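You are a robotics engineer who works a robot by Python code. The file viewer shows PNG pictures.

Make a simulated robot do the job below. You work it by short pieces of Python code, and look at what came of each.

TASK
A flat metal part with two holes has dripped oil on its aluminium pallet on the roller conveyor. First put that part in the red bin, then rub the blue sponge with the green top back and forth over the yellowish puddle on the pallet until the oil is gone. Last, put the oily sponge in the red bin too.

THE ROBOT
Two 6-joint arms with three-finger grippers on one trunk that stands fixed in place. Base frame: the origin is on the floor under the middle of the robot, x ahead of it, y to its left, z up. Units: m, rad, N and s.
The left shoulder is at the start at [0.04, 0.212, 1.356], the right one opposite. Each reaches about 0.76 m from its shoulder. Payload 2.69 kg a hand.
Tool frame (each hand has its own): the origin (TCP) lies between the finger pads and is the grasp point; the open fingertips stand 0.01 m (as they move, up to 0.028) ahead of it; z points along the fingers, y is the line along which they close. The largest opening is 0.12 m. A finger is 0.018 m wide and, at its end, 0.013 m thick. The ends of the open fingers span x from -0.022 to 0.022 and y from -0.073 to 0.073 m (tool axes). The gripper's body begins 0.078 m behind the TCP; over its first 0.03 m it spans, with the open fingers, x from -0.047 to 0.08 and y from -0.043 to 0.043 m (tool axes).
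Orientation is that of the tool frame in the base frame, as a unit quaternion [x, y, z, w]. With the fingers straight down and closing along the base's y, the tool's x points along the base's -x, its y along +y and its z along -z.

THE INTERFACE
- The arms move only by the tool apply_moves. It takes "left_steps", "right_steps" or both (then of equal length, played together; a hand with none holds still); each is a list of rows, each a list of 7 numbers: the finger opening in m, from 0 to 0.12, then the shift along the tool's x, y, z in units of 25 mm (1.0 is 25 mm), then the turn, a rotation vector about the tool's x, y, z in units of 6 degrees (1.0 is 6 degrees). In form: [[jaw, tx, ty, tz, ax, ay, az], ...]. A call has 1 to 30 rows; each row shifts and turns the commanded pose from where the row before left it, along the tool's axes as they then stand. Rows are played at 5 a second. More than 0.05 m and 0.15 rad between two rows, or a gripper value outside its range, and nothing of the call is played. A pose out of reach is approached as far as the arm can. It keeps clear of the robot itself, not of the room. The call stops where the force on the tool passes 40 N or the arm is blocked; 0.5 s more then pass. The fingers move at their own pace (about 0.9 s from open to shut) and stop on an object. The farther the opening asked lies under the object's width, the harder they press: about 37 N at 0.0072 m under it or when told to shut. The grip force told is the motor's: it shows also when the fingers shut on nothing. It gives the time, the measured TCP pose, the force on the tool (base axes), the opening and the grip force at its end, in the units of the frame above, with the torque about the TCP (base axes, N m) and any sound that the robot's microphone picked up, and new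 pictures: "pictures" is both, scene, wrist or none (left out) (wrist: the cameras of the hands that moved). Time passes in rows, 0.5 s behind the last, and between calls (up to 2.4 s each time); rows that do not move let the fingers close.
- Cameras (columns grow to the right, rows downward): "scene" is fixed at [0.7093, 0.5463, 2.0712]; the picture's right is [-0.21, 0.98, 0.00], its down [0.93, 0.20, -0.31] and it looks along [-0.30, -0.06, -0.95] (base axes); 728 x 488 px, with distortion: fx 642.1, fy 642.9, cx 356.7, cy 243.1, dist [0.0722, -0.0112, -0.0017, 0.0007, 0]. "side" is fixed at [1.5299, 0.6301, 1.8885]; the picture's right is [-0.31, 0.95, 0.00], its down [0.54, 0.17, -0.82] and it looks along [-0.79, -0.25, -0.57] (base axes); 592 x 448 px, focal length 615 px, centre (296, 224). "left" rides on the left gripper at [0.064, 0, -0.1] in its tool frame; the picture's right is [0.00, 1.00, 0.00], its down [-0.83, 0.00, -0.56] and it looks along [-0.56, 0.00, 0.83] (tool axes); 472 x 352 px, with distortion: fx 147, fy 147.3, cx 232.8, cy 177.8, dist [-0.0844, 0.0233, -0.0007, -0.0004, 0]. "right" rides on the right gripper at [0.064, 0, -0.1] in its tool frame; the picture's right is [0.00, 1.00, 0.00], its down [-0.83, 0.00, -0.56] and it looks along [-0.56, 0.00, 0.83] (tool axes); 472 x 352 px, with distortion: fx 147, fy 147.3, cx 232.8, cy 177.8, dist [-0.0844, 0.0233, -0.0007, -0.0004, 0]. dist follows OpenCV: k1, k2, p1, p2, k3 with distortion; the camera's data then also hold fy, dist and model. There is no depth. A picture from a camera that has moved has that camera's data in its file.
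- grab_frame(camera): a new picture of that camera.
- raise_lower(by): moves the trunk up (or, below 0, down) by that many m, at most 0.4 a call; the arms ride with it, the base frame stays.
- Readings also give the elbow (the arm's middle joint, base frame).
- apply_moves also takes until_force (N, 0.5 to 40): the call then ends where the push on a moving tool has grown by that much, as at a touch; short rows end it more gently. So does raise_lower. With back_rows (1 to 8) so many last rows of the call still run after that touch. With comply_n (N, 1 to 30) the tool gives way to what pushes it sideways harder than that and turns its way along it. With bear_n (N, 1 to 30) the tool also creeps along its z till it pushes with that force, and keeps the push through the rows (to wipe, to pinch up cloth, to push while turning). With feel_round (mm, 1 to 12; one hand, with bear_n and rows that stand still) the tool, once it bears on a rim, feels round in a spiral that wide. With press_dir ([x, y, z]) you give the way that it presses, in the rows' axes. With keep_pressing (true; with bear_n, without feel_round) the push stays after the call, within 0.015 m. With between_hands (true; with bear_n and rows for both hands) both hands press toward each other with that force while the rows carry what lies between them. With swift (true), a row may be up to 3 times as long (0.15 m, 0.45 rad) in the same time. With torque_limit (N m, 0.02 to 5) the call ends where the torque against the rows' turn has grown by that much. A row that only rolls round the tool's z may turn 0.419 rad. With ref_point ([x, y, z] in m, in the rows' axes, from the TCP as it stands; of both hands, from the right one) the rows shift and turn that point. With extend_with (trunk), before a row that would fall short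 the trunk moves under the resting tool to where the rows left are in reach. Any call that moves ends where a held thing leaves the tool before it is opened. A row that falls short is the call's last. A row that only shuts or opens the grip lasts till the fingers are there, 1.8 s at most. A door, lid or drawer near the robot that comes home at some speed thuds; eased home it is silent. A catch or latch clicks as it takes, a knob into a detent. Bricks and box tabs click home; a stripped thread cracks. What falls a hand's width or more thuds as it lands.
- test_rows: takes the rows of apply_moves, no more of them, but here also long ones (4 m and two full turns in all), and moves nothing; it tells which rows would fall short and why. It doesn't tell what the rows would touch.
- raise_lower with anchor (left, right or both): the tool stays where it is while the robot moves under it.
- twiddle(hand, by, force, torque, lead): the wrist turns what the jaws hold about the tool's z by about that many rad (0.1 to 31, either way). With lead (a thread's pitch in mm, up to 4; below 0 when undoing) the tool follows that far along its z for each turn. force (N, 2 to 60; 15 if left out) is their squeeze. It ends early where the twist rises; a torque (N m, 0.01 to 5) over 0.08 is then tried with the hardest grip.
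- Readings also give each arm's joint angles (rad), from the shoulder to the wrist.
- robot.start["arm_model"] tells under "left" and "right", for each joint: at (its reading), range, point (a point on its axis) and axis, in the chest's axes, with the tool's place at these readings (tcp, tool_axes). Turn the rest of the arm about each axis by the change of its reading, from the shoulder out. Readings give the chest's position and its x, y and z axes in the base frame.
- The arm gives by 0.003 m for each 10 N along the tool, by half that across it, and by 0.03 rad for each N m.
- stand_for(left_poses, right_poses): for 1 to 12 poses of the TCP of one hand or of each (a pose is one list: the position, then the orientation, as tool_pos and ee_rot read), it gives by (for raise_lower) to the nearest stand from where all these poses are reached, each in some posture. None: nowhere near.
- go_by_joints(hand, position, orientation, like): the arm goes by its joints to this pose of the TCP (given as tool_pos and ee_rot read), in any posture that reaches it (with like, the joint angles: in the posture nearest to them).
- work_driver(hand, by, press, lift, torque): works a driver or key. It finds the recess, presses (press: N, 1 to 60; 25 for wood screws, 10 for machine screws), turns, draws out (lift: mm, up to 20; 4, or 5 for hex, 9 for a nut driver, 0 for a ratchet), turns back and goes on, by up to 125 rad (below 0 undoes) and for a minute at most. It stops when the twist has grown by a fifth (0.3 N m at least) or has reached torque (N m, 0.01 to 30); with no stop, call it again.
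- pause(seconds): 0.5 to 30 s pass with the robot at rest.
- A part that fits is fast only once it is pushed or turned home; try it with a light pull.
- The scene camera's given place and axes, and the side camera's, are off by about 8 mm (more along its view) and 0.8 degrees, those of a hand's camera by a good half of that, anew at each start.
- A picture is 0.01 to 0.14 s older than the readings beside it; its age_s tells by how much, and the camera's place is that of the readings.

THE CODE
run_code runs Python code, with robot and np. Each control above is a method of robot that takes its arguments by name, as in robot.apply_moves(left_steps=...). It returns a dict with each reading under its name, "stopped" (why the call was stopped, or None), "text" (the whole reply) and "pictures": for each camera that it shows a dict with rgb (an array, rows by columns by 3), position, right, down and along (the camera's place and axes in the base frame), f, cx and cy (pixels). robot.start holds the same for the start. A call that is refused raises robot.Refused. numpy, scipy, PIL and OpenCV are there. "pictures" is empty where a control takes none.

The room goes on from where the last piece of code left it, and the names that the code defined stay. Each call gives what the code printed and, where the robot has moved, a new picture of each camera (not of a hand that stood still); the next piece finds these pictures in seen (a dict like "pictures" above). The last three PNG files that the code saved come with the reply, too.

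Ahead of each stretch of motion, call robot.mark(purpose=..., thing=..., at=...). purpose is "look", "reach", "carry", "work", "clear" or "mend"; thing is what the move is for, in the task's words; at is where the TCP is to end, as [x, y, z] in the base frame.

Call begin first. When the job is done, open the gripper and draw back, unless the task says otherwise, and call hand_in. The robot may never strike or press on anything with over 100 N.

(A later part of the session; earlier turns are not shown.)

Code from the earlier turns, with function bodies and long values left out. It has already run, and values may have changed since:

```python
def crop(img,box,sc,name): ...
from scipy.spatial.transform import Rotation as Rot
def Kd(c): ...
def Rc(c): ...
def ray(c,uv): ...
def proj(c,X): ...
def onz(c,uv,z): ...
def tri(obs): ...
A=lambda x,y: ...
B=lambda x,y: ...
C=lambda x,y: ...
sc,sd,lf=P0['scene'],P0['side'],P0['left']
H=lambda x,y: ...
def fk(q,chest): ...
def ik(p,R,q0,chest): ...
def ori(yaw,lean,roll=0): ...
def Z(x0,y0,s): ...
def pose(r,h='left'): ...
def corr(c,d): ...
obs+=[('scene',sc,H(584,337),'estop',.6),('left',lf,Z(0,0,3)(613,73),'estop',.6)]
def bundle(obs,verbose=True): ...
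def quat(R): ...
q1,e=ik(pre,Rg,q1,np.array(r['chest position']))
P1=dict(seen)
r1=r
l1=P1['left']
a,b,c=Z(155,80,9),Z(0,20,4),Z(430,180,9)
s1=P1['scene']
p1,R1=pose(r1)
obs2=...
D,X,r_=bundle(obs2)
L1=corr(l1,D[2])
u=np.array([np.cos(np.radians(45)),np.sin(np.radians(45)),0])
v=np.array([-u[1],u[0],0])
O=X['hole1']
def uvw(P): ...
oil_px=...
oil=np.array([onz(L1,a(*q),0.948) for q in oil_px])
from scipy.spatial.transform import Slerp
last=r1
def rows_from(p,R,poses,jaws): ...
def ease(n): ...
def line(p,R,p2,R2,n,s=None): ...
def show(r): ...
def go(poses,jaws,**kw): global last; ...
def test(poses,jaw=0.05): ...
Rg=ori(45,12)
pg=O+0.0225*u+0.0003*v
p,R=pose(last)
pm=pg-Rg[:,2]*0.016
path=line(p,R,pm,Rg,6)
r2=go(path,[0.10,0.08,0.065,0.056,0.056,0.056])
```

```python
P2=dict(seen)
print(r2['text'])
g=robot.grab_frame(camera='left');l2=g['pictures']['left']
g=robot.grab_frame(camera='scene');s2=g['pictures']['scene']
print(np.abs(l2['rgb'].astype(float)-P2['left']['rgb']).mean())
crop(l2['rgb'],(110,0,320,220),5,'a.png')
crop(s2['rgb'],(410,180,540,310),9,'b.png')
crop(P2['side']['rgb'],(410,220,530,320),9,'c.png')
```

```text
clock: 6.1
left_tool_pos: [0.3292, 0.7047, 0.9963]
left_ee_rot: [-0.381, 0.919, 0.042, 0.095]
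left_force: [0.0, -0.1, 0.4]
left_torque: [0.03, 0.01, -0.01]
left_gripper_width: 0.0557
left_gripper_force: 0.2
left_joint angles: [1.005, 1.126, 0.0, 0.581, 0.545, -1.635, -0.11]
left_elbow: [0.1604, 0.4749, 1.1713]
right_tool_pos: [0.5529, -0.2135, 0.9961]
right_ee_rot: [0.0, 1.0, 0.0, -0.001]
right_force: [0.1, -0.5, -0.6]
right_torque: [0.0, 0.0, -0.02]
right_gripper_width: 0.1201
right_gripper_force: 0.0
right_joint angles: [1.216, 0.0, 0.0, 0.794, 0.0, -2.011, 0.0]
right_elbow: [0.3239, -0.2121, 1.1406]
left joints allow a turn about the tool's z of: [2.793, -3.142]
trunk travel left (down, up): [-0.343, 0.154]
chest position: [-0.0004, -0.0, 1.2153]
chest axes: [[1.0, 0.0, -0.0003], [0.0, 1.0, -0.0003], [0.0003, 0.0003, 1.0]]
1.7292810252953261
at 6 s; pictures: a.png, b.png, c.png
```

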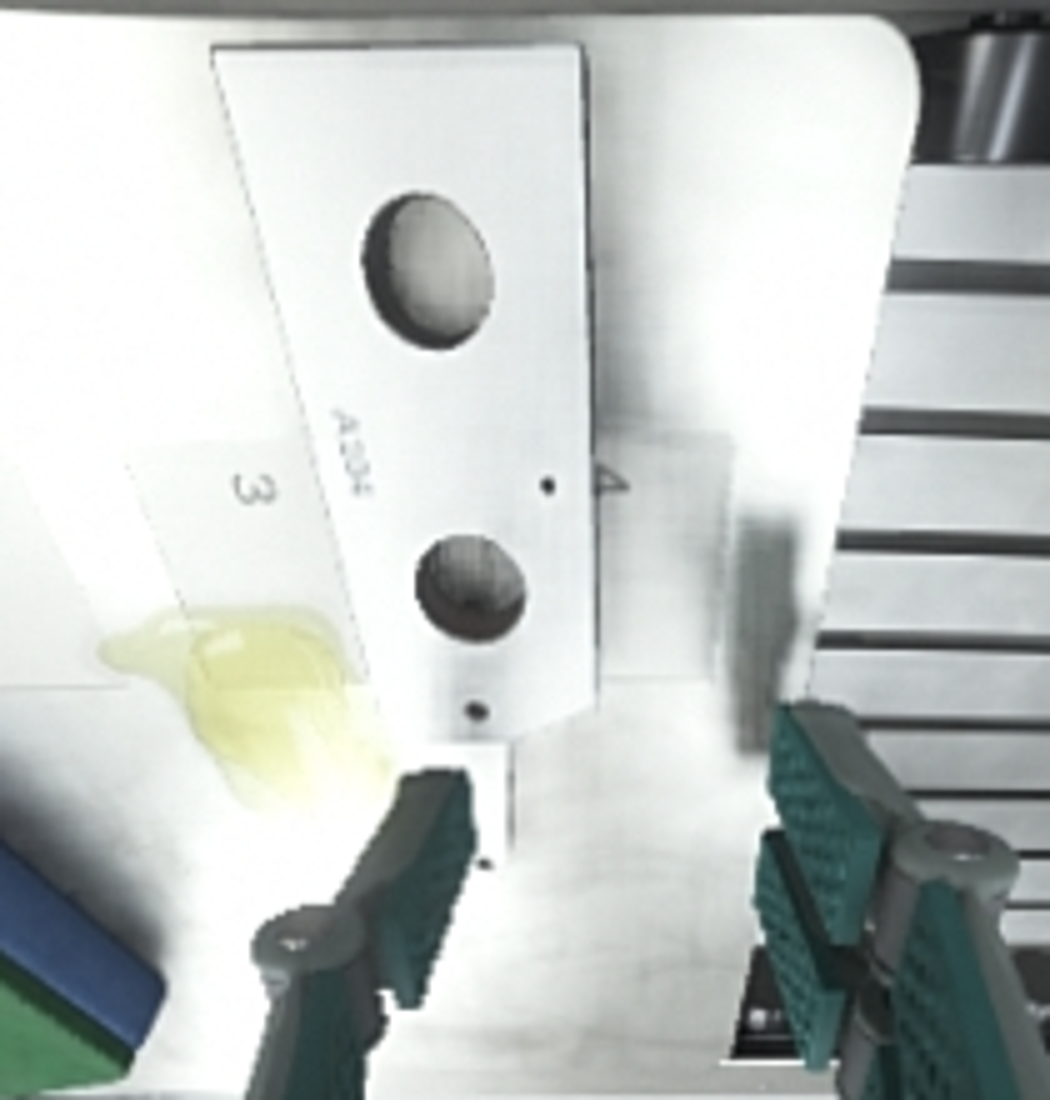

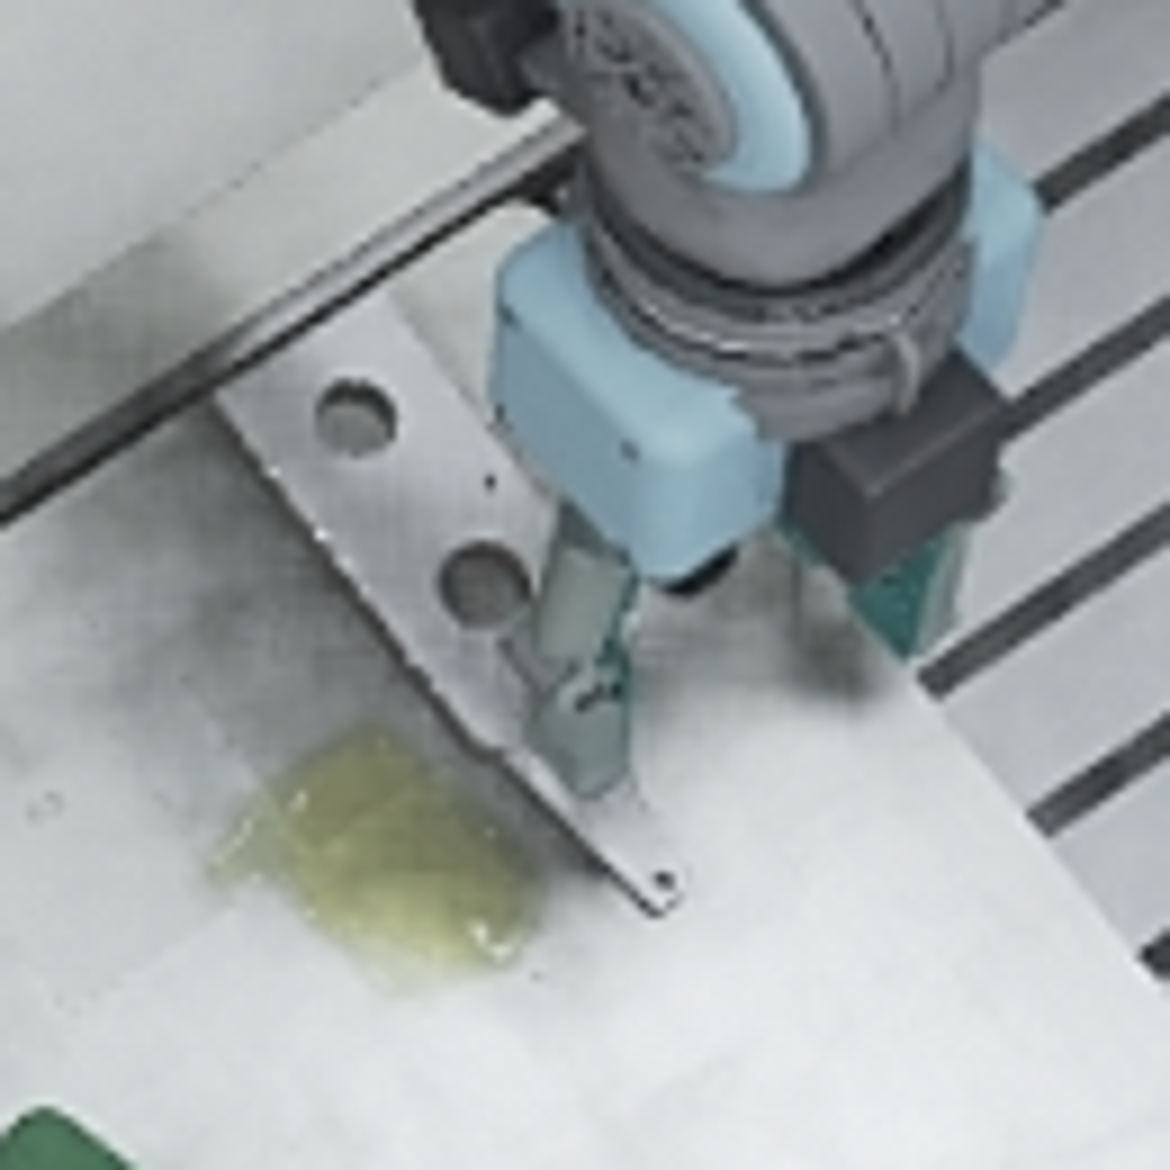

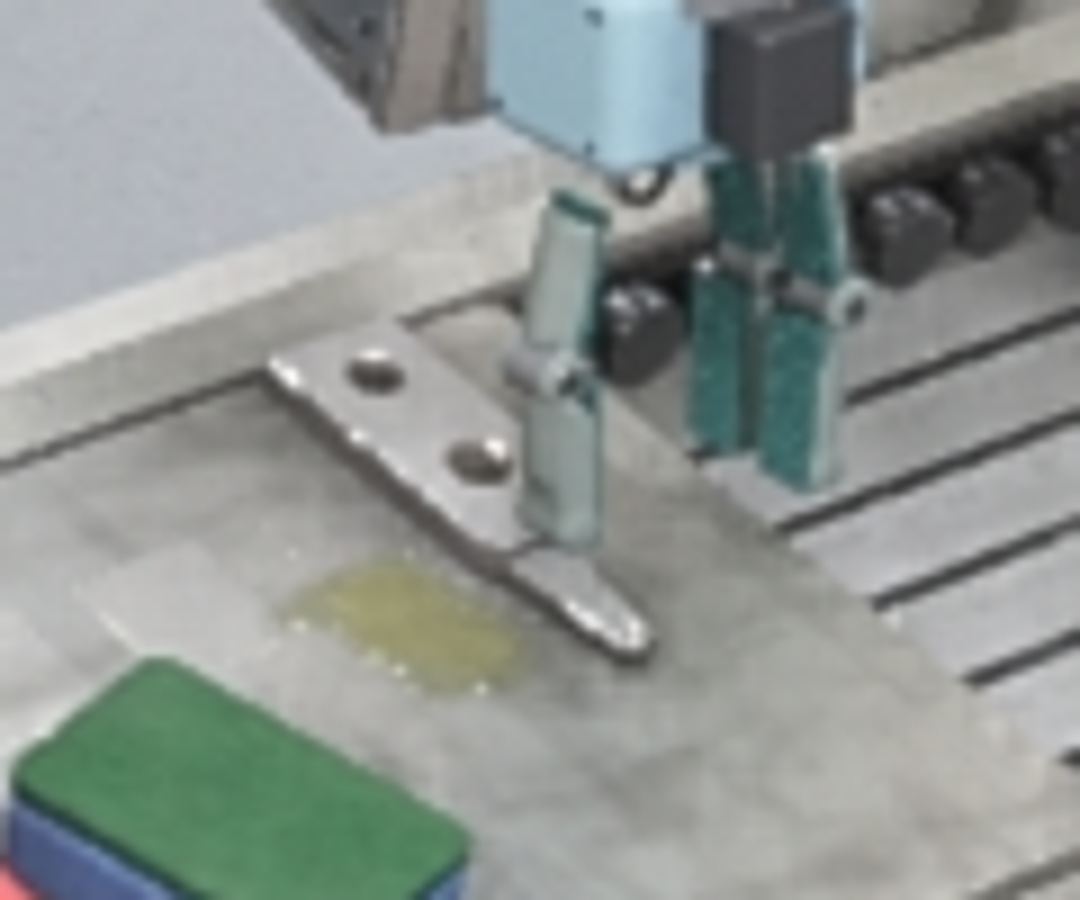

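```python
a,b,c=Z(110,0,5),Z(410,180,9),Z(410,220,9)
d2=P2['side']
obs3=list(obs2)+[('left',l2,a(428,270),'Bh1',.5),('scene',s2,b(355,418),'Bh1',.3),('side',d2,c(375,373),'Bh1',.4),
('left',l2,a(470,588),'Bh2',.4),('scene',s2,b(485,584),'Bh2',.3),('side',d2,c(479,461),'Bh2',.4),
('left',l2,a(547,485),'Bs2',.3),('scene',s2,b(490,482),'Bs2',.3),('left',l2,a(485,863),'Bs3',.4),('scene',s2,b(665,880),'Bs3',.4),
('left',l2,a(255,489),'n3',.5),('left',l2,a(212,48),'Bc1',.6),('scene',s2,b(216,394),'Bc1',.6),('side',d2,c(268,360),'Bc1',.8),
('left',l2,a(808,1068),'ftip',1.),('scene',s2,b(908,658),'ftip',.7),('side',d2,c(808,492),'ftip',.7)]
D,X3,r_=bundle(obs3,False);print(D)
L2=corr(l2,D[2]);SC=corr(sc,D[0]);SD=corr(sd,D[1])
for n in ['hole1','hole2','n3','n2','n4','Bh1','Bh2','Bs2','Bs3','Bc1','ftip']: print(n,X3[n],uvw(X3[n]))
p2,R2=pose(r2);print('tip in tool',R2.T@(X3['ftip']-p2))
zt=X3['Bh2'][2]
for n,q in {'c1':(212,48),'c2':(581,46),'c3':(597,705),'mR':(590,400),'mL':(300,395),'L2':(368,675)}.items(): print(n,uvw(onz(L2,a(*q),zt)))
print('pallet edge',uvw(onz(L2,a(500,14),0.948)))
for q,y in [((469,770),-.028),((418,1008),-.028),((775,706),.028),((808,1068),.028)]:
    o,d=ray(L2,a(*q));o=R2.T@(o-p2);d=R2.T@d;print(o+d*(y-o[1])/d[1])
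```

```text
[[-0.0004  0.0011  0.0192 -0.0039 -0.0038 -0.0153]
 [-0.0008  0.0008  0.0065  0.0053 -0.0037 -0.0006]
 [-0.0009  0.0002  0.0007  0.0031  0.0014  0.0012]]
hole1 [0.3167 0.6903 0.9608] [ 0.0001 -0.0002  0.9608]
hole2 [0.3467 0.72   0.9606] [ 0.0424 -0.0003  0.9606]
n3 [0.3393 0.6287 0.9491] [-0.0274 -0.0596  0.9491]
n2 [0.3812 0.5867 0.9496] [-0.0275 -0.119   0.9496]
n4 [0.2976 0.6712 0.9484] [-0.0269 -0.0001  0.9484]
Bh1 [0.293  0.6338 0.9597] [-0.0566 -0.0234  0.9597]
Bh2 [0.323  0.6638 0.9604] [-0.0141 -0.0233  0.9604]
Bs2 [0.3019 0.6623 0.9607] [-0.0302 -0.0095  0.9607]
Bs3 [0.3752 0.707  0.9559] [ 0.0534 -0.0297  0.9559]
Bc1 [0.2937 0.6054 0.9598] [-0.0762 -0.0439  0.9598]
ftip [0.3396 0.7401 1.0104] [0.0515 0.0189 1.0104]
tip in tool [-0.0346  0.0177 -0.007 ]
c1 [-0.0761 -0.0437  0.9604]
c2 [-0.0761 -0.0027  0.9604]
c3 [ 0.0084 -0.0026  0.9604]
mR [-0.0415 -0.0026  0.9604]
mL [-0.0429 -0.0438  0.9604]
L2 [ 0.0017 -0.0441  0.9604]
pallet edge [-0.0798 -0.0127  0.948 ]
[ 0.0076 -0.028   0.0269]
[-0.005  -0.028  -0.0242]
[0.02   0.028  0.0268]
[-0.0162  0.028  -0.025 ]
at 6 s; pictures: none, as the robot has not moved
```

```python
obs3=[o for o in obs3 if not(isinstance(o[3],str) and o[3]=='ftip')]
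D,X3,r_=bundle(obs3,False);print(D)
L2=corr(l2,D[2]);SC=corr(sc,D[0]);SD=corr(sd,D[1])
for n in ['n3','n2','n4','Bh1','Bh2','Bs3']: print(n,X3[n],uvw(X3[n]))
def W(uu,vv,z): P=O+uu*u+vv*v;P[2]=z;return P
h1=uvw(X3['Bh1']);h2=uvw(X3['Bh2'])
pg=W(h1[0]+0.0245,(h1[1]+h2[1])/2,0.9812)
pm=pg-Rg[:,2]*0.016
p,R=pose(last)
s=ease(5)
path=[(q+np.array([0,0,0.004*np.sin(np.pi*t)]),Rq) for (q,Rq),t in zip(line(p,R,pm,Rg,5),s)]
robot.mark(purpose="reach",thing="flat metal part with two holes",at=pg.tolist())
r3=go(path,0.056)
```

```text
[[-0.0003  0.0011  0.0189 -0.0039 -0.0037 -0.0156]
 [-0.0011  0.001   0.0064  0.0054 -0.0038 -0.0012]
 [-0.0007  0.0002  0.0005  0.0031  0.0021  0.0016]]
n3 [0.3393 0.6287 0.9488] [-0.0274 -0.0597  0.9488]
n2 [0.3813 0.5866 0.9495] [-0.0275 -0.1191  0.9495]
n4 [0.2976 0.6712 0.948 ] [-0.0269 -0.0001  0.948 ]
Bh1 [0.293  0.6337 0.9593] [-0.0567 -0.0234  0.9593]
Bh2 [0.3231 0.6639 0.96  ] [-0.014  -0.0233  0.96  ]
Bs3 [0.3753 0.7071 0.9558] [ 0.0535 -0.0297  0.9558]
{'stopped': None, 'clock': 7.5, 'left_tool_pos': [0.3118, 0.6532, 0.9977], 'left_ee_rot': [-0.381, 0.919, 0.045, 0.096], 'left_force': [0.0, 0.7, 1.0], 'left_torque': [-0.05, 0.03, 0.04], 'left_gripper_width': 0.0557, 'left_gripper_force': 0.1, 'left_joint angles': [-0.049, 1.59, 0.0, 1.199, 1.51, -1.342, 0.429], 'chest position': [0.0004, -0.0012, 1.2156]}
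["left hand out of reach, approached as far as the arm can: row 5 (row 5: the arm can't take that pose from this posture; short by 0.005 m and 0.0 rad)", "left joints allow a turn about the tool's z of: [3.316, -2.618]"]
at 7 s; pictures: scene, left, side
```

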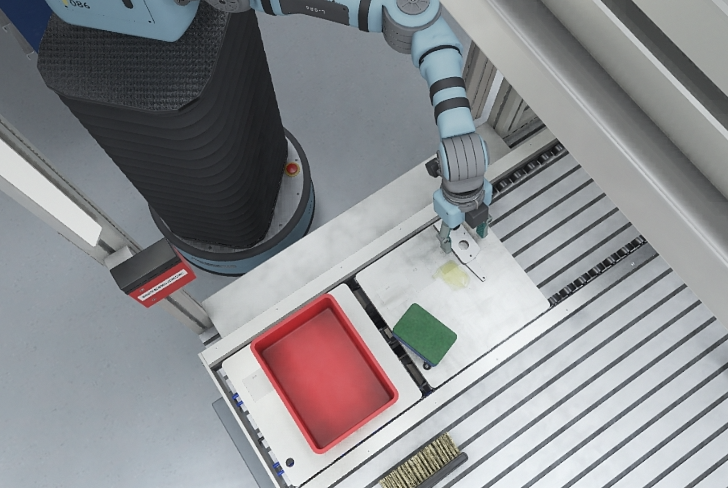

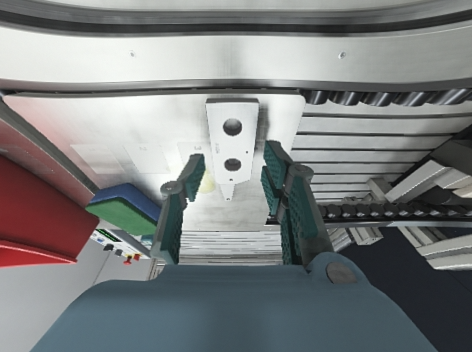

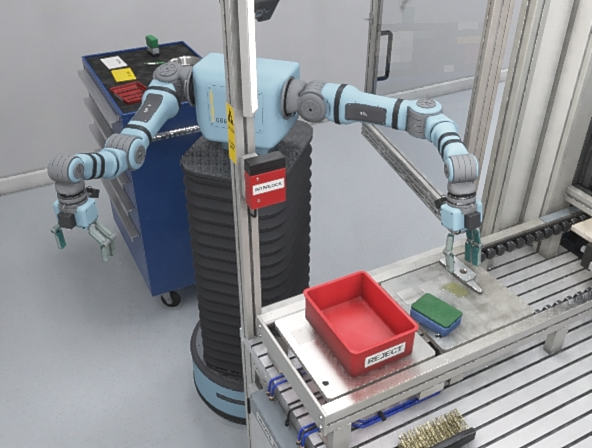

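```python
P3=dict(seen);l3=P3['left'];L3=corr(l3,D[2])
ch=np.array(last['chest position']);p,R=pose(last);print(uvw(p),pm,p)
crop(l3['rgb'],(150,60,330,240),6,'a.png')
def tipTCP(uu,vv,lean,clear=0.002,z0=0.9485,tip=0.027):
    l=np.radians(lean);return W(uu-tip*np.sin(l),vv,z0+clear+tip*np.cos(l)+0.022*abs(np.sin(l)))
for l in (0,2,4,6,8,10):
    t=tipTCP(-0.0275,-0.0233,l)
    print(l,t,*[x for q in ([1,1.1,0,.6,.5,-1.6,0],[-.8,2,0,.66,2.4,-1.1,0]) for x in (ik(t,ori(45,l),q,ch)[0].round(2),round(ik(t,ori(45,l),q,ch)[1],4))])
    path=line(p,R,t,ori(45,l),4)
    up_=t+np.array([0.03,-0.01,0.11]);path+=line(t,ori(45,l),up_,ori(45,l+4),4)
    path+=line(up_,ori(45,l+4),np.array([.58,.47,1.09]),ori(45,25),10)
    test(path)
```

```text
[-0.0296 -0.0229  0.9977] [0.3079 0.6487 0.9969] [0.3118 0.6532 0.9977]
0 [0.3135 0.6544 0.9775] [ 0.91  1.1   0.    0.66  0.6  -1.84 -0.03] 0.0 [-1.04  2.04  0.    0.66  2.64 -1.21 -0.06] 0.0
left hand would fall short: row 16, 17, 18 (row 16: joint 2 at its end (1 is at the shoulder); short by 0.031 m and 0.035 rad; another posture of the arm reaches the last pose; with extend_with the robot looks for a place from which the rows are in reach)
2 [0.3129 0.6537 0.9783] [ 0.78  1.14  0.    0.79  0.74 -1.83  0.05] 0.0 [-0.91  2.    0.    0.79  2.5  -1.15  0.02] 0.0
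left hand would fall short: row 16, 17, 18 (row 16: joint 2 at its end (1 is at the shoulder); short by 0.03 m and 0.035 rad; another posture of the arm reaches the last pose; with extend_with the robot looks for a place from which the rows are in reach)
4 [0.3122 0.653  0.979 ] [ 0.66  1.19  0.    0.89  0.86 -1.8   0.13] 0.0 [-0.79  1.95  0.    0.89  2.35 -1.1   0.1 ] 0.0
left hand would fall short: row 16, 17, 18 (row 16: joint 2 at its end (1 is at the shoulder); short by 0.029 m and 0.035 rad; another posture of the arm reaches the last pose; with extend_with the robot looks for a place from which the rows are in reach)
6 [0.3115 0.6524 0.9797] [ 0.54  1.24  0.    0.98  0.98 -1.74  0.2 ] 0.0 [-0.67  1.9   0.    0.98  2.19 -1.08  0.19] 0.0
left hand would fall short: row 16, 17, 18 (row 16: joint 2 at its end (1 is at the shoulder); short by 0.029 m and 0.017 rad; another posture of the arm reaches the last pose; with extend_with the robot looks for a place from which the rows are in reach)
8 [0.3109 0.6517 0.9803] [ 0.4   1.31  0.    1.06  1.11 -1.66  0.27] 0.0 [-0.54  1.83  0.    1.06  2.03 -1.09  0.27] 0.0
left hand would fall short: row 16, 17, 18 (row 16: joint 2 at its end (1 is at the shoulder); short by 0.028 m and 0.017 rad; another posture of the arm reaches the last pose; with extend_with the robot looks for a place from which the rows are in reach)
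10 [0.3102 0.6511 0.9809] [ 0.24  1.39  0.    1.13  1.25 -1.55  0.35] 0.0 [-0.38  1.75  0.    1.13  1.83 -1.13  0.36] 0.0
left hand would fall short: row 16, 17, 18 (row 16: joint 2 at its end (1 is at the shoulder); short by 0.028 m and 0.017 rad; another posture of the arm reaches the last pose; with extend_with the robot looks for a place from which the rows are in reach)
at 7 s; pictures: scene, side, a.png
```

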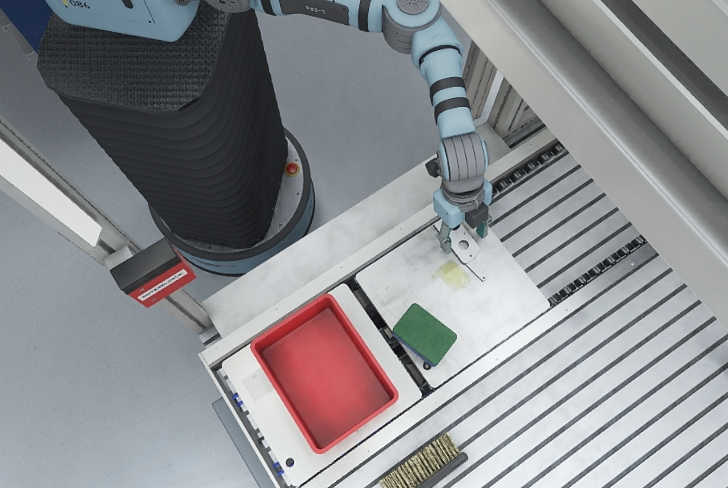

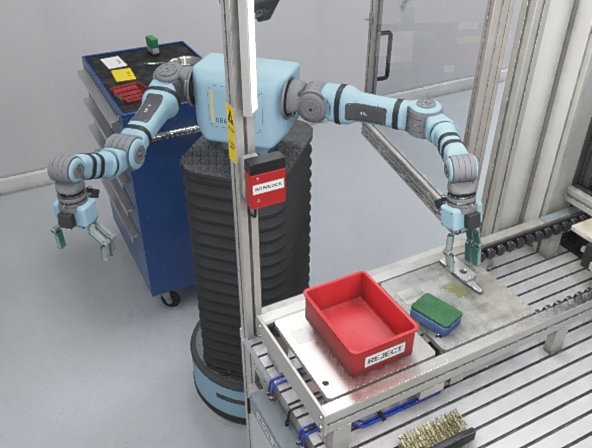

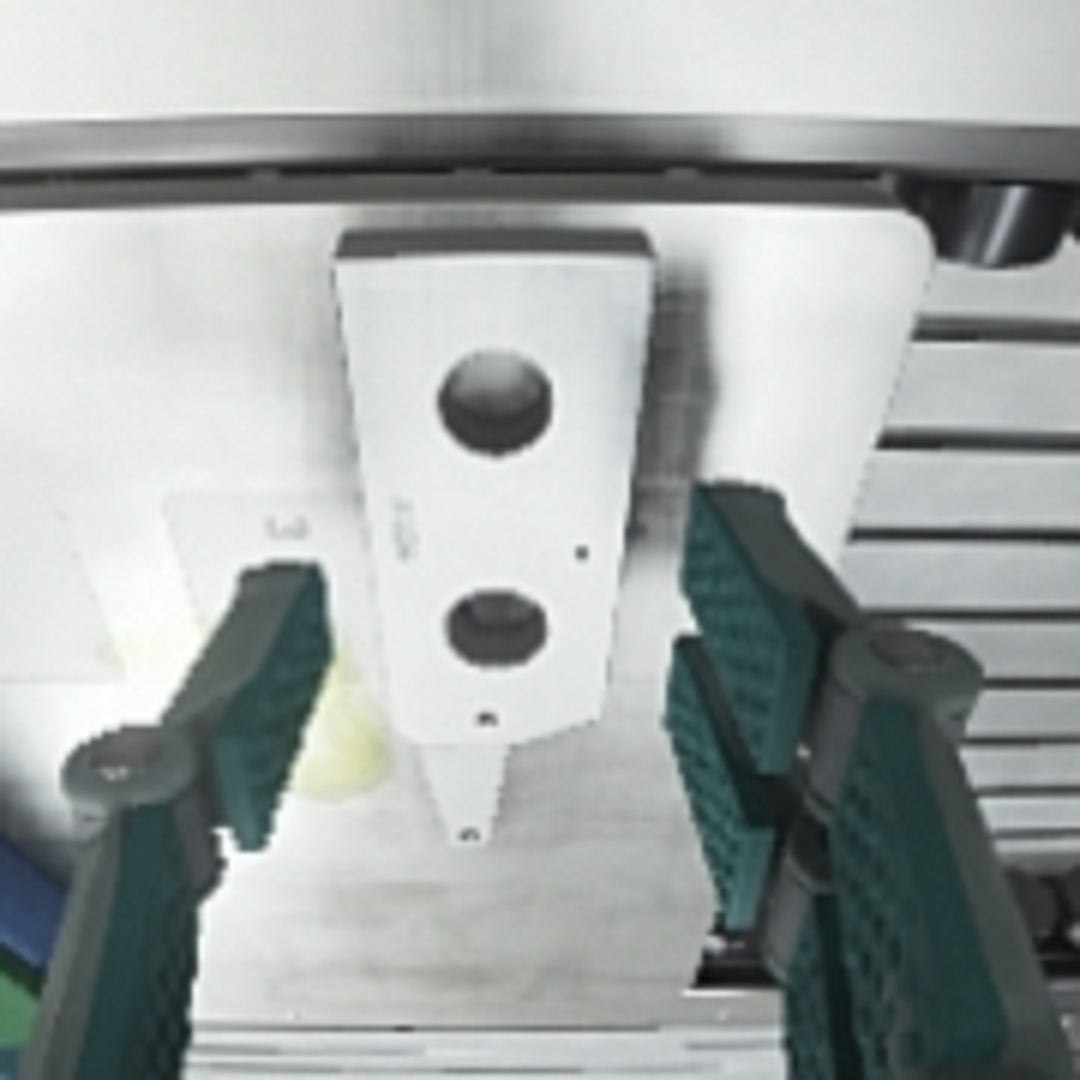

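```python
def tailtest(path,l):
    t=path[-1][0]
    up_=t+np.array([0.03,-0.01,0.11]);path=path+line(t,ori(45,l),up_,ori(45,l+4),4)
    path+=line(up_,ori(45,l+4),np.array([.58,.47,1.09]),ori(45,25),10)
    rows=rows_from(p,R,path,[.056]*len(path));return robot.test_rows(left_steps=rows)['text'][:110]
l=8;t=tipTCP(-0.0275,-0.0233,l)
print('one row',tailtest([(t,ori(45,l))],l))
for dz in (0.006,0.012):
  for du in (0,-0.002,-0.004):
    m=p+du*u-[0,0,dz]
    print(dz,du,tailtest([(m,R)]+line(m,R,t,ori(45,l),3),l))
qn=np.array(last['left_joint angles'])
for l in (7,8,9):
    t=tipTCP(-0.0275,-0.0233,l)+[0,0,0.009]
    qb,e=ik(t,ori(45,l),[1,1.1,0,.6,.5,-1.6,0],ch)
    print(l,qb)
    for s_ in np.linspace(0,1,6):
        pp,RR_,_=fk(qn+(qb-qn)*s_,ch);print('  ',uvw(pp+RR_[:,2]*.027),RR_[:,2].round(3))
```

```text
one row left hand would fall short: row 13, 14, 15 (row 13: joint 2 at its end (1 is at the shoulder); short by 0.028 
0.006 0 left hand would fall short: row 16, 17, 18 (row 16: joint 2 at its end (1 is at the shoulder); short by 0.028 
0.006 -0.002 left hand would fall short: row 16, 17, 18 (row 16: joint 2 at its end (1 is at the shoulder); short by 0.03 m
0.006 -0.004 left hand would fall short: row 1, 16, 17, 18 (row 1: the arm can't take that pose from this posture; short by
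0.012 0 left hand would fall short: row 16, 17, 18 (row 16: joint 2 at its end (1 is at the shoulder); short by 0.028 
0.012 -0.002 left hand would fall short: row 16, 17, 18 (row 16: joint 2 at its end (1 is at the shoulder); short by 0.028 
0.012 -0.004 left hand would fall short: row 1, 16, 17, 18 (row 1: the arm can't take that pose from this posture; short by
7 [ 0.5027  1.2752  0.      1.0215  1.0313 -1.7336  0.2323]
   [-0.0255 -0.0243  0.9701] [ 0.142  0.156 -0.977]
   [-0.0236 -0.0155  0.9704] [ 0.137  0.158 -0.978]
   [-0.0231 -0.0107  0.9689] [ 0.128  0.152 -0.98 ]
   [-0.0238 -0.0104  0.9663] [ 0.116  0.137 -0.984]
   [-0.0253 -0.0146  0.9638] [ 0.102  0.115 -0.988]
   [-0.0275 -0.0233  0.9622] [ 0.086  0.086 -0.993]
8 [ 0.4328  1.3097  0.      1.0604  1.0958 -1.6908  0.2689]
   [-0.0255 -0.0243  0.9701] [ 0.142  0.156 -0.977]
   [-0.0245 -0.0176  0.97  ] [ 0.138  0.156 -0.978]
   [-0.0243 -0.014   0.9686] [ 0.13  0.15 -0.98]
   [-0.0249 -0.0136  0.9664] [ 0.121  0.138 -0.983]
   [-0.026  -0.0168  0.9642] [ 0.111  0.12  -0.987]
   [-0.0275 -0.0233  0.9626] [ 0.098  0.098 -0.99 ]
9 [ 0.3552  1.3496  0.      1.0975  1.1651 -1.6389  0.3057]
   [-0.0255 -0.0243  0.9701] [ 0.142  0.156 -0.977]
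   [-0.0251 -0.0195  0.9696] [ 0.139  0.154 -0.978]
   [-0.0252 -0.017   0.9683] [ 0.133  0.148 -0.98 ]
   [-0.0257 -0.0167  0.9665] [ 0.127  0.139 -0.982]
   [-0.0265 -0.0188  0.9646] [ 0.119  0.126 -0.985]
   [-0.0275 -0.0233  0.9629] [ 0.111  0.111 -0.988]
at 7 s; pictures: scene, side
```

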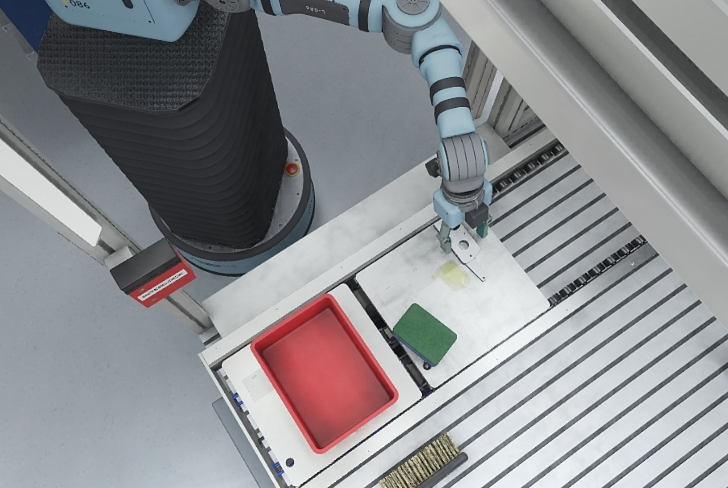

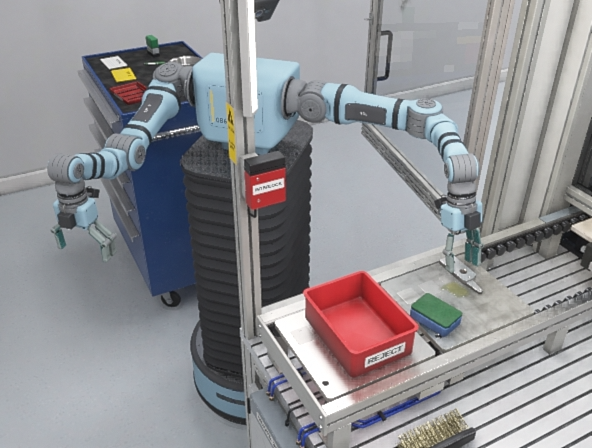

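```python
Rg=ori(45,9);pg=tipTCP(-0.0275,-0.0233,9,clear=0.0015)
t=pg+[0,0,0.0115]
qb,e=ik(t,Rg,[1,1.1,0,.6,.5,-1.6,0],ch)
robot.mark(purpose="reach",thing="flat metal part with two holes",at=pg.tolist())
last=robot.go_by_joints(hand='left',position=t.tolist(),orientation=quat(Rg),like=qb.tolist());show(last);print(t,pg)
```

```text
{'stopped': None, 'clock': 8.7, 'left_tool_pos': [0.311, 0.652, 0.9906], 'left_ee_rot': [-0.382, 0.921, 0.029, 0.073], 'left_force': [-0.3, -0.5, -0.2], 'left_torque': [0.06, 0.01, 0.01], 'left_gripper_width': 0.0557, 'left_gripper_force': 0.1, 'left_joint angles': [0.358, 1.358, 0.0, 1.105, 1.173, -1.648, 0.311], 'chest position': [0.0006, 0.0003, 1.2134]}
[]
[0.3106 0.6514 0.9916] [0.3106 0.6514 0.9801]
at 9 s; pictures: scene, left, side
```

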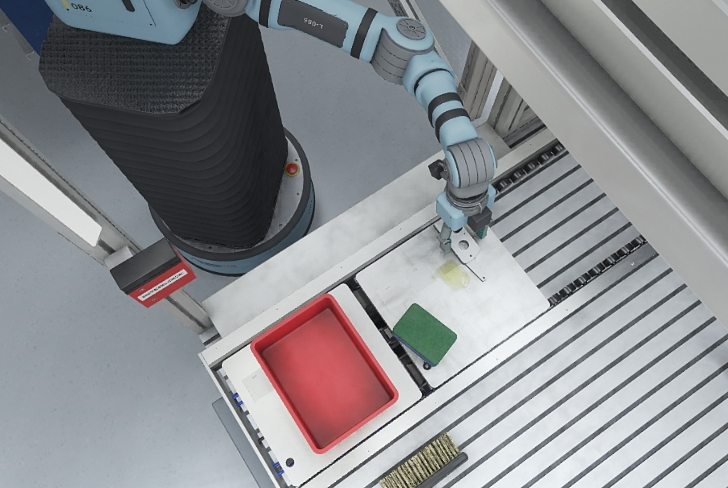

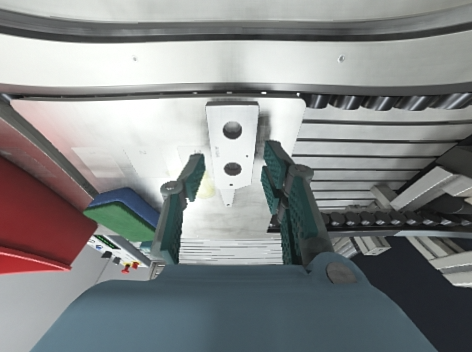

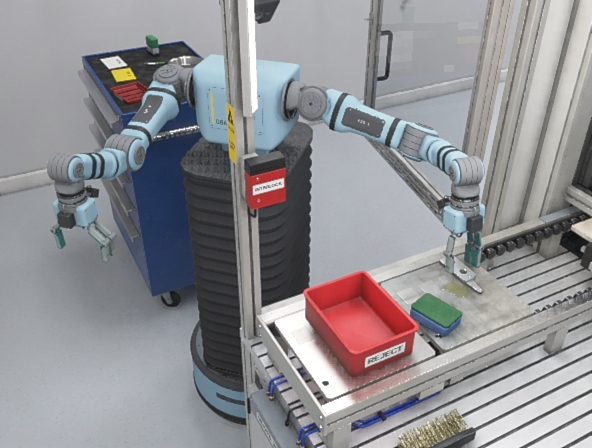

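```python
p,R=pose(last)
r=go(line(p,R,pg,Rg,4),0.056,until_force=4)
if r['stopped'] is None:
    p,R=pose(last)
    r=go([(p,R)],0.030)
```

```text
{'stopped': None, 'clock': 9.8, 'left_tool_pos': [0.3115, 0.6518, 0.9807], 'left_ee_rot': [-0.382, 0.921, 0.03, 0.072], 'left_force': [-0.3, 1.0, 0.4], 'left_torque': [-0.01, -0.03, 0.04], 'left_gripper_width': 0.0557, 'left_gripper_force': 0.0, 'left_joint angles': [0.307, 1.361, 0.0, 1.112, 1.197, -1.606, 0.323], 'chest position': [0.0004, 0.0006, 1.2134]}
["left joints allow a turn about the tool's z of: [3.316, -2.618]"]
{'stopped': None, 'clock': 10.6, 'left_tool_pos': [0.3103, 0.6495, 0.9808], 'left_ee_rot': [-0.381, 0.921, 0.03, 0.071], 'left_force': [0.2, 1.1, 3.0], 'left_torque': [0.04, 0.05, 0.01], 'left_gripper_width': 0.0422, 'left_gripper_force': 36.5, 'left_joint angles': [0.304, 1.365, 0.0, 1.117, 1.199, -1.607, 0.328], 'chest position': [0.0003, 0.0001, 1.2134]}
["left joints allow a turn about the tool's z of: [3.316, -2.618]"]
at 11 s; pictures: scene, left, side
```

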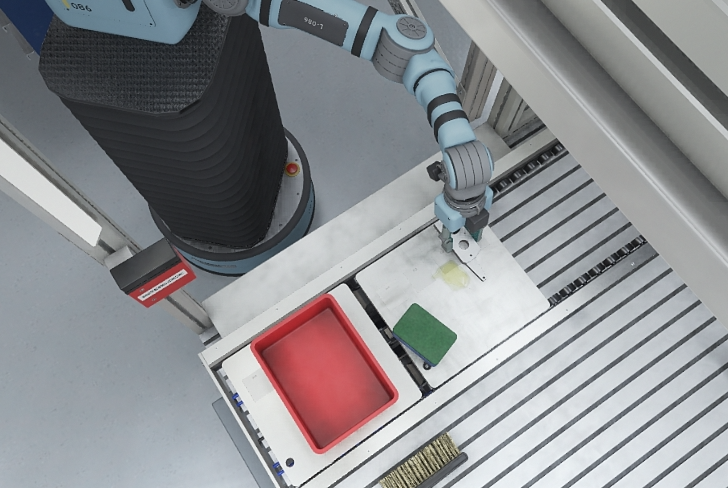

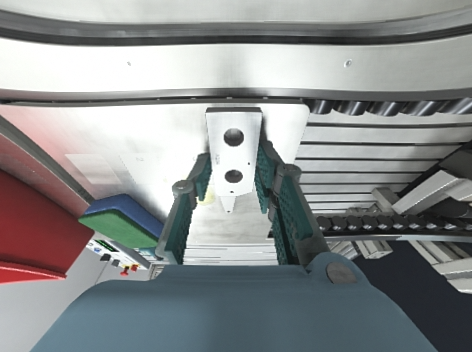

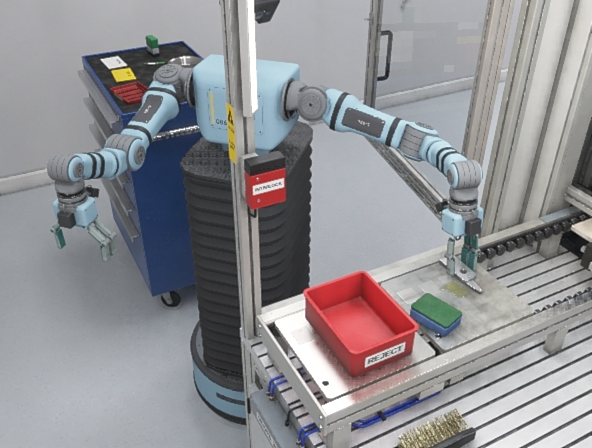

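```python
from scipy.interpolate import PchipInterpolator, CubicSpline
pG,RG=pose(last)
partT=np.array([RG.T@(W(uu,vv,z)-pG) for uu,vv,z in [(-.0765,-.0438,.9485),(-.0765,-.0028,.9485),(.012,-.0438,.9485),(.012,-.0028,.9485),(.058,-.03,.9485)]])
def spline(way,n,prof=None):
    # way: list of (pos,yaw,lean); equal-ish arc length with gentle ends
    Y=np.array([np.r_[w[0],w[1],w[2]] for w in way])
    d=np.r_[0,np.cumsum(np.linalg.norm(np.diff(Y[:,:3],axis=0),axis=1)+1e-4)]
    f=PchipInterpolator(d,Y);dd=np.linspace(0,d[-1],400);YY=f(dd)
    L=np.r_[0,np.cumsum(np.linalg.norm(np.diff(YY[:,:3],axis=0),axis=1))]
    w_=np.ones(n) if prof is None else np.array(prof,float)
    if prof is None: w_[0]=w_[-1]=0.35;w_[1]=w_[-2]=0.7
    s=np.cumsum(w_)/w_.sum()
    return [(y[:3],ori(y[3],y[4])) for y in f(np.interp(s*L[-1],L,dd))]
IL=np.array([W(uu,-0.43,z) for uu in np.linspace(-.2,-.134,5) for z in np.linspace(1.21,1.31,5)])
def check(path,held=None):
    q=np.array(last['left_joint angles']);ch=np.array(last['chest position']);pp,RR_=pose(last)
    for P,Rr in path:
        q,e=ik(P,Rr,q,ch);js=fk(q,ch)[2]
        seg=np.r_[np.linspace(js[3],js[5],12),np.linspace(js[5],P,12)]
        dil=np.min(np.linalg.norm(seg[:,None]-IL[None],axis=2))
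        print(uvw(P).round(3),'step %.3f %.2f'%(np.linalg.norm(P-pp),Rot.from_matrix(RR_.T@Rr).magnitude()),q[[0,1,3,4,5,6]].round(2),'err %.4f elbz %.2f il %.3f'%(e,js[3][2],dil),'' if held is None else 'low %.3f'%(held@Rr.T+P)[:,2].min());pp,RR_=P,Rr
g=uvw(pG)
way=[(pG,45,9),(W(g[0]+.002,g[1]-.002,1.01),45,9),(W(-0.02,-0.08,1.065),45,11),(W(0.0,-0.22,1.088),45,16),(W(0.008,-0.32,1.088),45,19),(W(0.009,-0.347,1.075),45,19.5)]
path=spline(way,14);check(path,partT);test(path,.03)
```

```text
[-0.033 -0.025  0.992] step 0.011 0.00 [ 0.34  1.36  1.12  1.19 -1.64  0.33] err 0.0000 elbz 1.17 il 0.411 low 0.959
[-0.031 -0.027  1.014] step 0.022 0.00 [ 0.49  1.33  1.1   1.09 -1.75  0.29] err 0.0000 elbz 1.16 il 0.409 low 0.981
[-0.027 -0.044  1.04 ] step 0.031 0.01 [ 0.7   1.24  1.11  0.91 -1.9   0.26] err 0.0000 elbz 1.16 il 0.393 low 1.007
[-0.022 -0.068  1.06 ] step 0.032 0.02 [ 0.86  1.15  1.12  0.75 -2.    0.25] err 0.0000 elbz 1.16 il 0.369 low 1.026
[-0.017 -0.098  1.071] step 0.032 0.02 [ 0.91  1.09  1.17  0.7  -2.01  0.29] err 0.0068 elbz 1.15 il 0.344 low 1.036
[-0.012 -0.128  1.078] step 0.032 0.02 [ 0.96  1.01  1.18  0.62 -2.01  0.31] err 0.0131 elbz 1.15 il 0.319 low 1.043
[-0.008 -0.159  1.083] step 0.032 0.02 [ 1.1   0.88  1.07  0.43 -2.01  0.25] err 0.0161 elbz 1.15 il 0.290 low 1.047
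[-0.003 -0.191  1.087] step 0.032 0.02 [ 1.2   0.77  0.99  0.27 -2.01  0.23] err 0.0135 elbz 1.16 il 0.255 low 1.050
[ 0.    -0.222  1.088] step 0.032 0.02 [ 1.23  0.69  0.99  0.2  -2.01  0.26] err 0.0080 elbz 1.16 il 0.222 low 1.050
[ 0.003 -0.254  1.088] step 0.032 0.02 [ 1.24  0.61  1.01  0.14 -2.01  0.3 ] err 0.0007 elbz 1.16 il 0.191 low 1.050
[ 0.006 -0.285  1.088] step 0.032 0.02 [ 1.28  0.54  0.95  0.06 -1.96  0.32] err 0.0000 elbz 1.17 il 0.161 low 1.049
[ 0.008 -0.317  1.088] step 0.032 0.01 [ 1.33  0.46  0.85 -0.01 -1.89  0.35] err 0.0000 elbz 1.18 il 0.131 low 1.049
[ 0.009 -0.338  1.081] step 0.022 0.01 [ 1.35  0.41  0.78 -0.04 -1.83  0.38] err 0.0000 elbz 1.18 il 0.113 low 1.041
[ 0.009 -0.347  1.075] step 0.011 0.00 [ 1.36  0.39  0.74 -0.05 -1.8   0.39] err 0.0000 elbz 1.18 il 0.105 low 1.035
left hand would fall short: row 5, 6, 7, 8, 9, 11 (row 5: joint 5 at its end (1 is at the shoulder); short by 0.012 m and 0.0 rad; another posture of the arm reaches the last pose; with extend_with the robot looks for a place from which the rows are in reach)
at 11 s; pictures: scene, side
```

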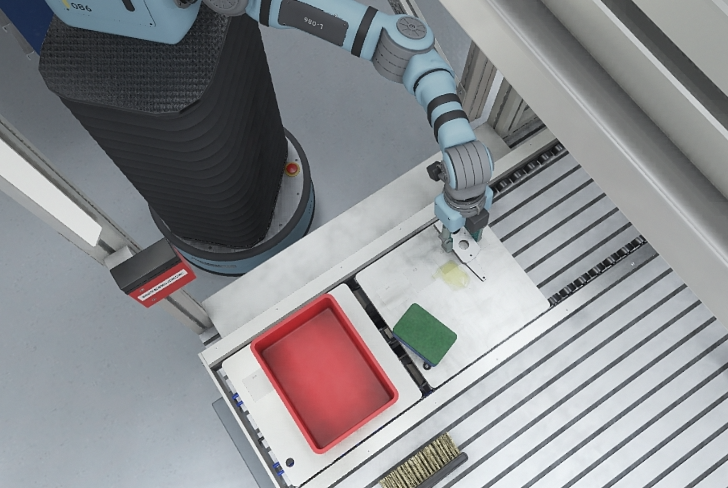

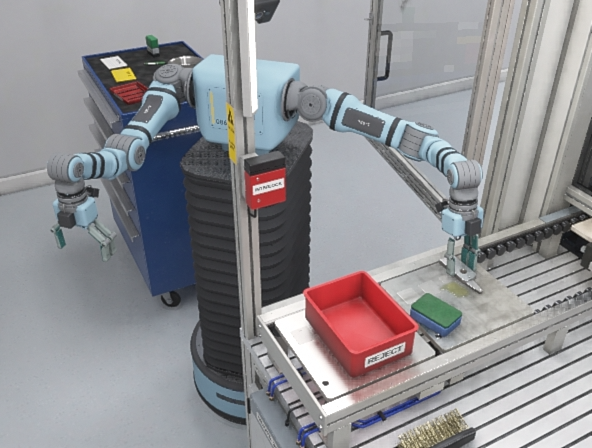

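```python
way=[(pG,45,9),(W(g[0]+.004,g[1]-.002,1.005),45,9),(W(0.008,-0.08,1.05),45,13),(W(0.028,-0.21,1.083),45,18),(W(0.016,-0.315,1.086),45,19.5),(W(0.009,-0.347,1.075),45,19.5)]
path=spline(way,14);check(path,partT);test(path,.03)
```

```text
[-0.032 -0.025  0.992] step 0.011 0.00 [ 0.36  1.35  1.11  1.17 -1.65  0.32] err 0.0000 elbz 1.16 il 0.411 low 0.959
[-0.027 -0.029  1.013] step 0.022 0.00 [ 0.55  1.29  1.08  1.02 -1.77  0.27] err 0.0000 elbz 1.16 il 0.407 low 0.980
[-0.012 -0.049  1.032] step 0.032 0.03 [ 0.79  1.18  1.03  0.78 -1.88  0.2 ] err 0.0000 elbz 1.15 il 0.388 low 0.999
[ 0.004 -0.073  1.046] step 0.032 0.03 [ 0.96  1.07  0.97  0.59 -1.9   0.15] err 0.0000 elbz 1.16 il 0.364 low 1.011
[ 0.016 -0.099  1.058] step 0.032 0.03 [ 1.09  0.98  0.92  0.44 -1.91  0.13] err 0.0000 elbz 1.16 il 0.338 low 1.022
[ 0.023 -0.129  1.068] step 0.032 0.02 [ 1.16  0.9   0.91  0.35 -1.91  0.14] err 0.0000 elbz 1.17 il 0.310 low 1.031
[ 0.026 -0.159  1.076] step 0.032 0.02 [ 1.2   0.83  0.91  0.27 -1.91  0.17] err 0.0000 elbz 1.17 il 0.282 low 1.038
[ 0.028 -0.191  1.081] step 0.032 0.02 [ 1.24  0.75  0.9   0.21 -1.91  0.2 ] err 0.0000 elbz 1.17 il 0.254 low 1.043
[ 0.028 -0.222  1.084] step 0.032 0.01 [ 1.27  0.68  0.88  0.14 -1.9   0.23] err 0.0000 elbz 1.17 il 0.224 low 1.045
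[ 0.026 -0.254  1.085] step 0.032 0.01 [ 1.3   0.6   0.86  0.09 -1.88  0.26] err 0.0000 elbz 1.17 il 0.194 low 1.046
[ 0.021 -0.285  1.086] step 0.032 0.01 [ 1.32  0.53  0.84  0.03 -1.87  0.3 ] err 0.0000 elbz 1.18 il 0.164 low 1.046
[ 0.016 -0.316  1.086] step 0.032 0.00 [ 1.35  0.46  0.79 -0.02 -1.84  0.34] err 0.0000 elbz 1.18 il 0.134 low 1.046
[ 0.011 -0.337  1.08 ] step 0.022 0.00 [ 1.36  0.41  0.76 -0.04 -1.82  0.37] err 0.0000 elbz 1.18 il 0.115 low 1.040
[ 0.009 -0.347  1.075] step 0.011 0.00 [ 1.36  0.39  0.74 -0.05 -1.8   0.39] err 0.0000 elbz 1.18 il 0.105 low 1.035
every row is in reach
at 11 s; pictures: scene, side
```

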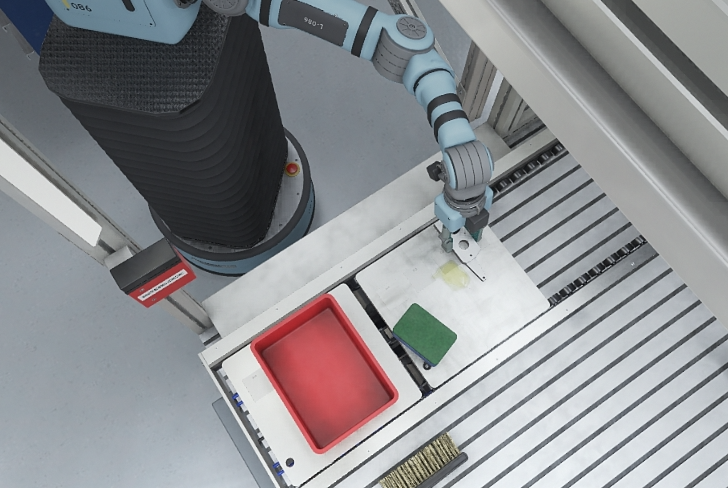

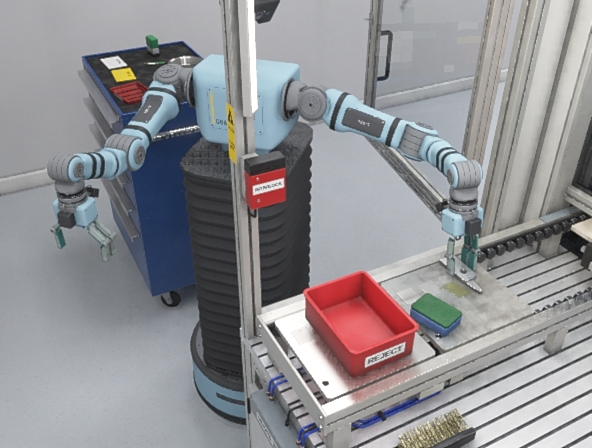

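```python
pPlace=W(0.009,-0.347,0.992)
robot.mark(purpose="carry",thing="flat metal part with two holes",at=pPlace.tolist())
r5=go(path,0.030);print(uvw(pose(last)[0]))
```

```text
{'stopped': None, 'clock': 14.1, 'left_tool_pos': [0.5668, 0.4528, 1.0752], 'left_ee_rot': [-0.377, 0.91, 0.064, 0.158], 'left_force': [0.6, 0.8, -1.7], 'left_torque': [-0.01, 0.01, 0.01], 'left_gripper_width': 0.0422, 'left_gripper_force': 37.0, 'left_joint angles': [1.349, 0.398, 0.0, 0.763, -0.049, -1.81, 0.391], 'chest position': [0.0005, 0.0006, 1.2134]}
["left joints allow a turn about the tool's z of: [3.316, -2.618]"]
[ 0.009  -0.3449  1.0752]
at 14 s; pictures: scene, left, side
```

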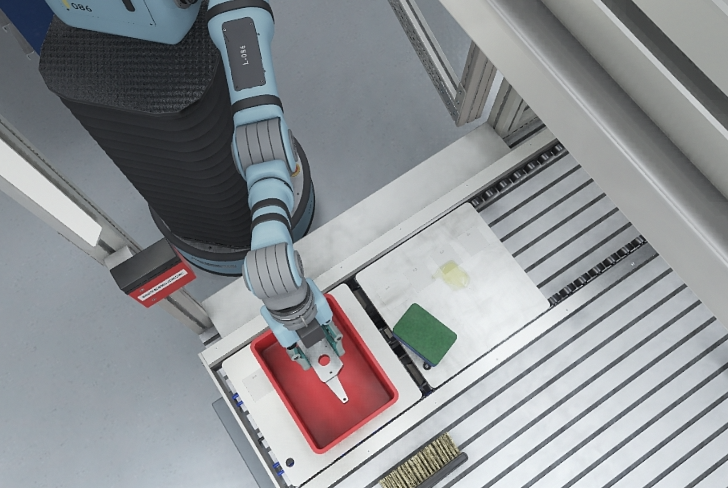

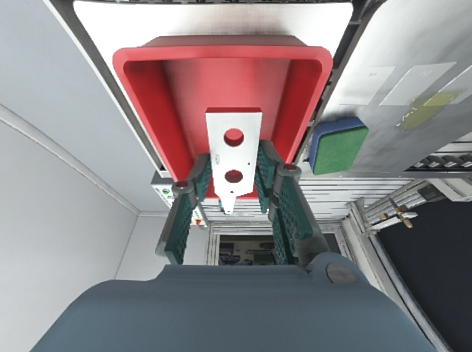

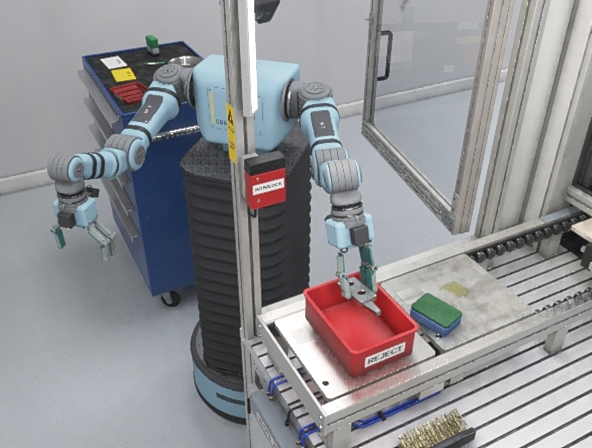

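```python
P5=dict(seen)
p,R=pose(last)
Rb=ori(45,17.5)
path=line(p,R,W(0.009,-0.349,1.000),Rb,5);check(path+[(W(0.009,-0.349,0.986),Rb)],partT)
r=go(path,0.030)
p,R=pose(last)
if r['stopped'] is None:
    r=go(line(p,R,p-[0,0,0.016],R,8,s=np.arange(1,9)/8),0.030,until_force=2.5)
print(uvw(pose(last)[0]))
```

```text
[ 0.009 -0.346  1.064] step 0.011 0.01 [ 1.32  0.4   0.77 -0.04 -1.8   0.4 ] err 0.0000 elbz 1.17 il 0.107 low 1.024
[ 0.009 -0.346  1.047] step 0.017 0.01 [ 1.29  0.4   0.76 -0.02 -1.77  0.41] err 0.0000 elbz 1.17 il 0.107 low 1.008
[ 0.009 -0.347  1.028] step 0.019 0.01 [ 1.26  0.4   0.75 -0.01 -1.74  0.42] err 0.0000 elbz 1.16 il 0.107 low 0.989
[ 0.009 -0.348  1.011] step 0.017 0.01 [ 1.24  0.4   0.72  0.   -1.7   0.43] err 0.0000 elbz 1.15 il 0.107 low 0.973
[ 0.009 -0.349  1.   ] step 0.011 0.01 [ 1.22  0.4   0.7   0.01 -1.67  0.43] err 0.0000 elbz 1.15 il 0.107 low 0.962
[ 0.009 -0.349  0.986] step 0.014 0.00 [ 1.2   0.4   0.7   0.02 -1.64  0.44] err 0.0000 elbz 1.14 il 0.109 low 0.948
{'stopped': None, 'clock': 15.6, 'left_tool_pos': [0.5722, 0.4501, 0.9993], 'left_ee_rot': [-0.378, 0.913, 0.059, 0.141], 'left_force': [-0.3, 0.6, -1.4], 'left_torque': [-0.01, 0.03, -0.02], 'left_gripper_width': 0.0422, 'left_gripper_force': 37.4, 'left_joint angles': [1.236, 0.394, 0.0, 0.679, 0.0, -1.66, 0.429], 'chest position': [0.0007, 0.0006, 1.2134]}
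["left joints allow a turn about the tool's z of: [3.316, -2.443]"]
{'stopped': "stopped in row 6 (left hand): the force on the tool changed by as much as was asked; the commanded pose now lies on the row's line, as far along as the tool got", 'clock': 17.4, 'left_tool_pos': [0.5698, 0.4491, 0.9916], 'left_ee_rot': [-0.378, 0.913, 0.059, 0.141], 'left_force': [0.4, 0.1, -1.1], 'left_torque': [-0.02, 0.0, -0.01], 'left_gripper_width': 0.0422, 'left_gripper_force': 37.3, 'left_joint angles': [1.216, 0.394, 0.0, 0.688, 0.005, -1.651, 0.433], 'chest position': [0.0008, 0.0007, 1.2134]}
["left joints allow a turn about the tool's z of: [3.316, -2.443]", "stopped in row 6 (left hand): the force on the tool changed by as much as was asked; the commanded pose now lies on the row's line, as far along as the tool got"]
[ 0.0086 -0.3496  0.9916]
at 17 s; pictures: scene, left, side
```

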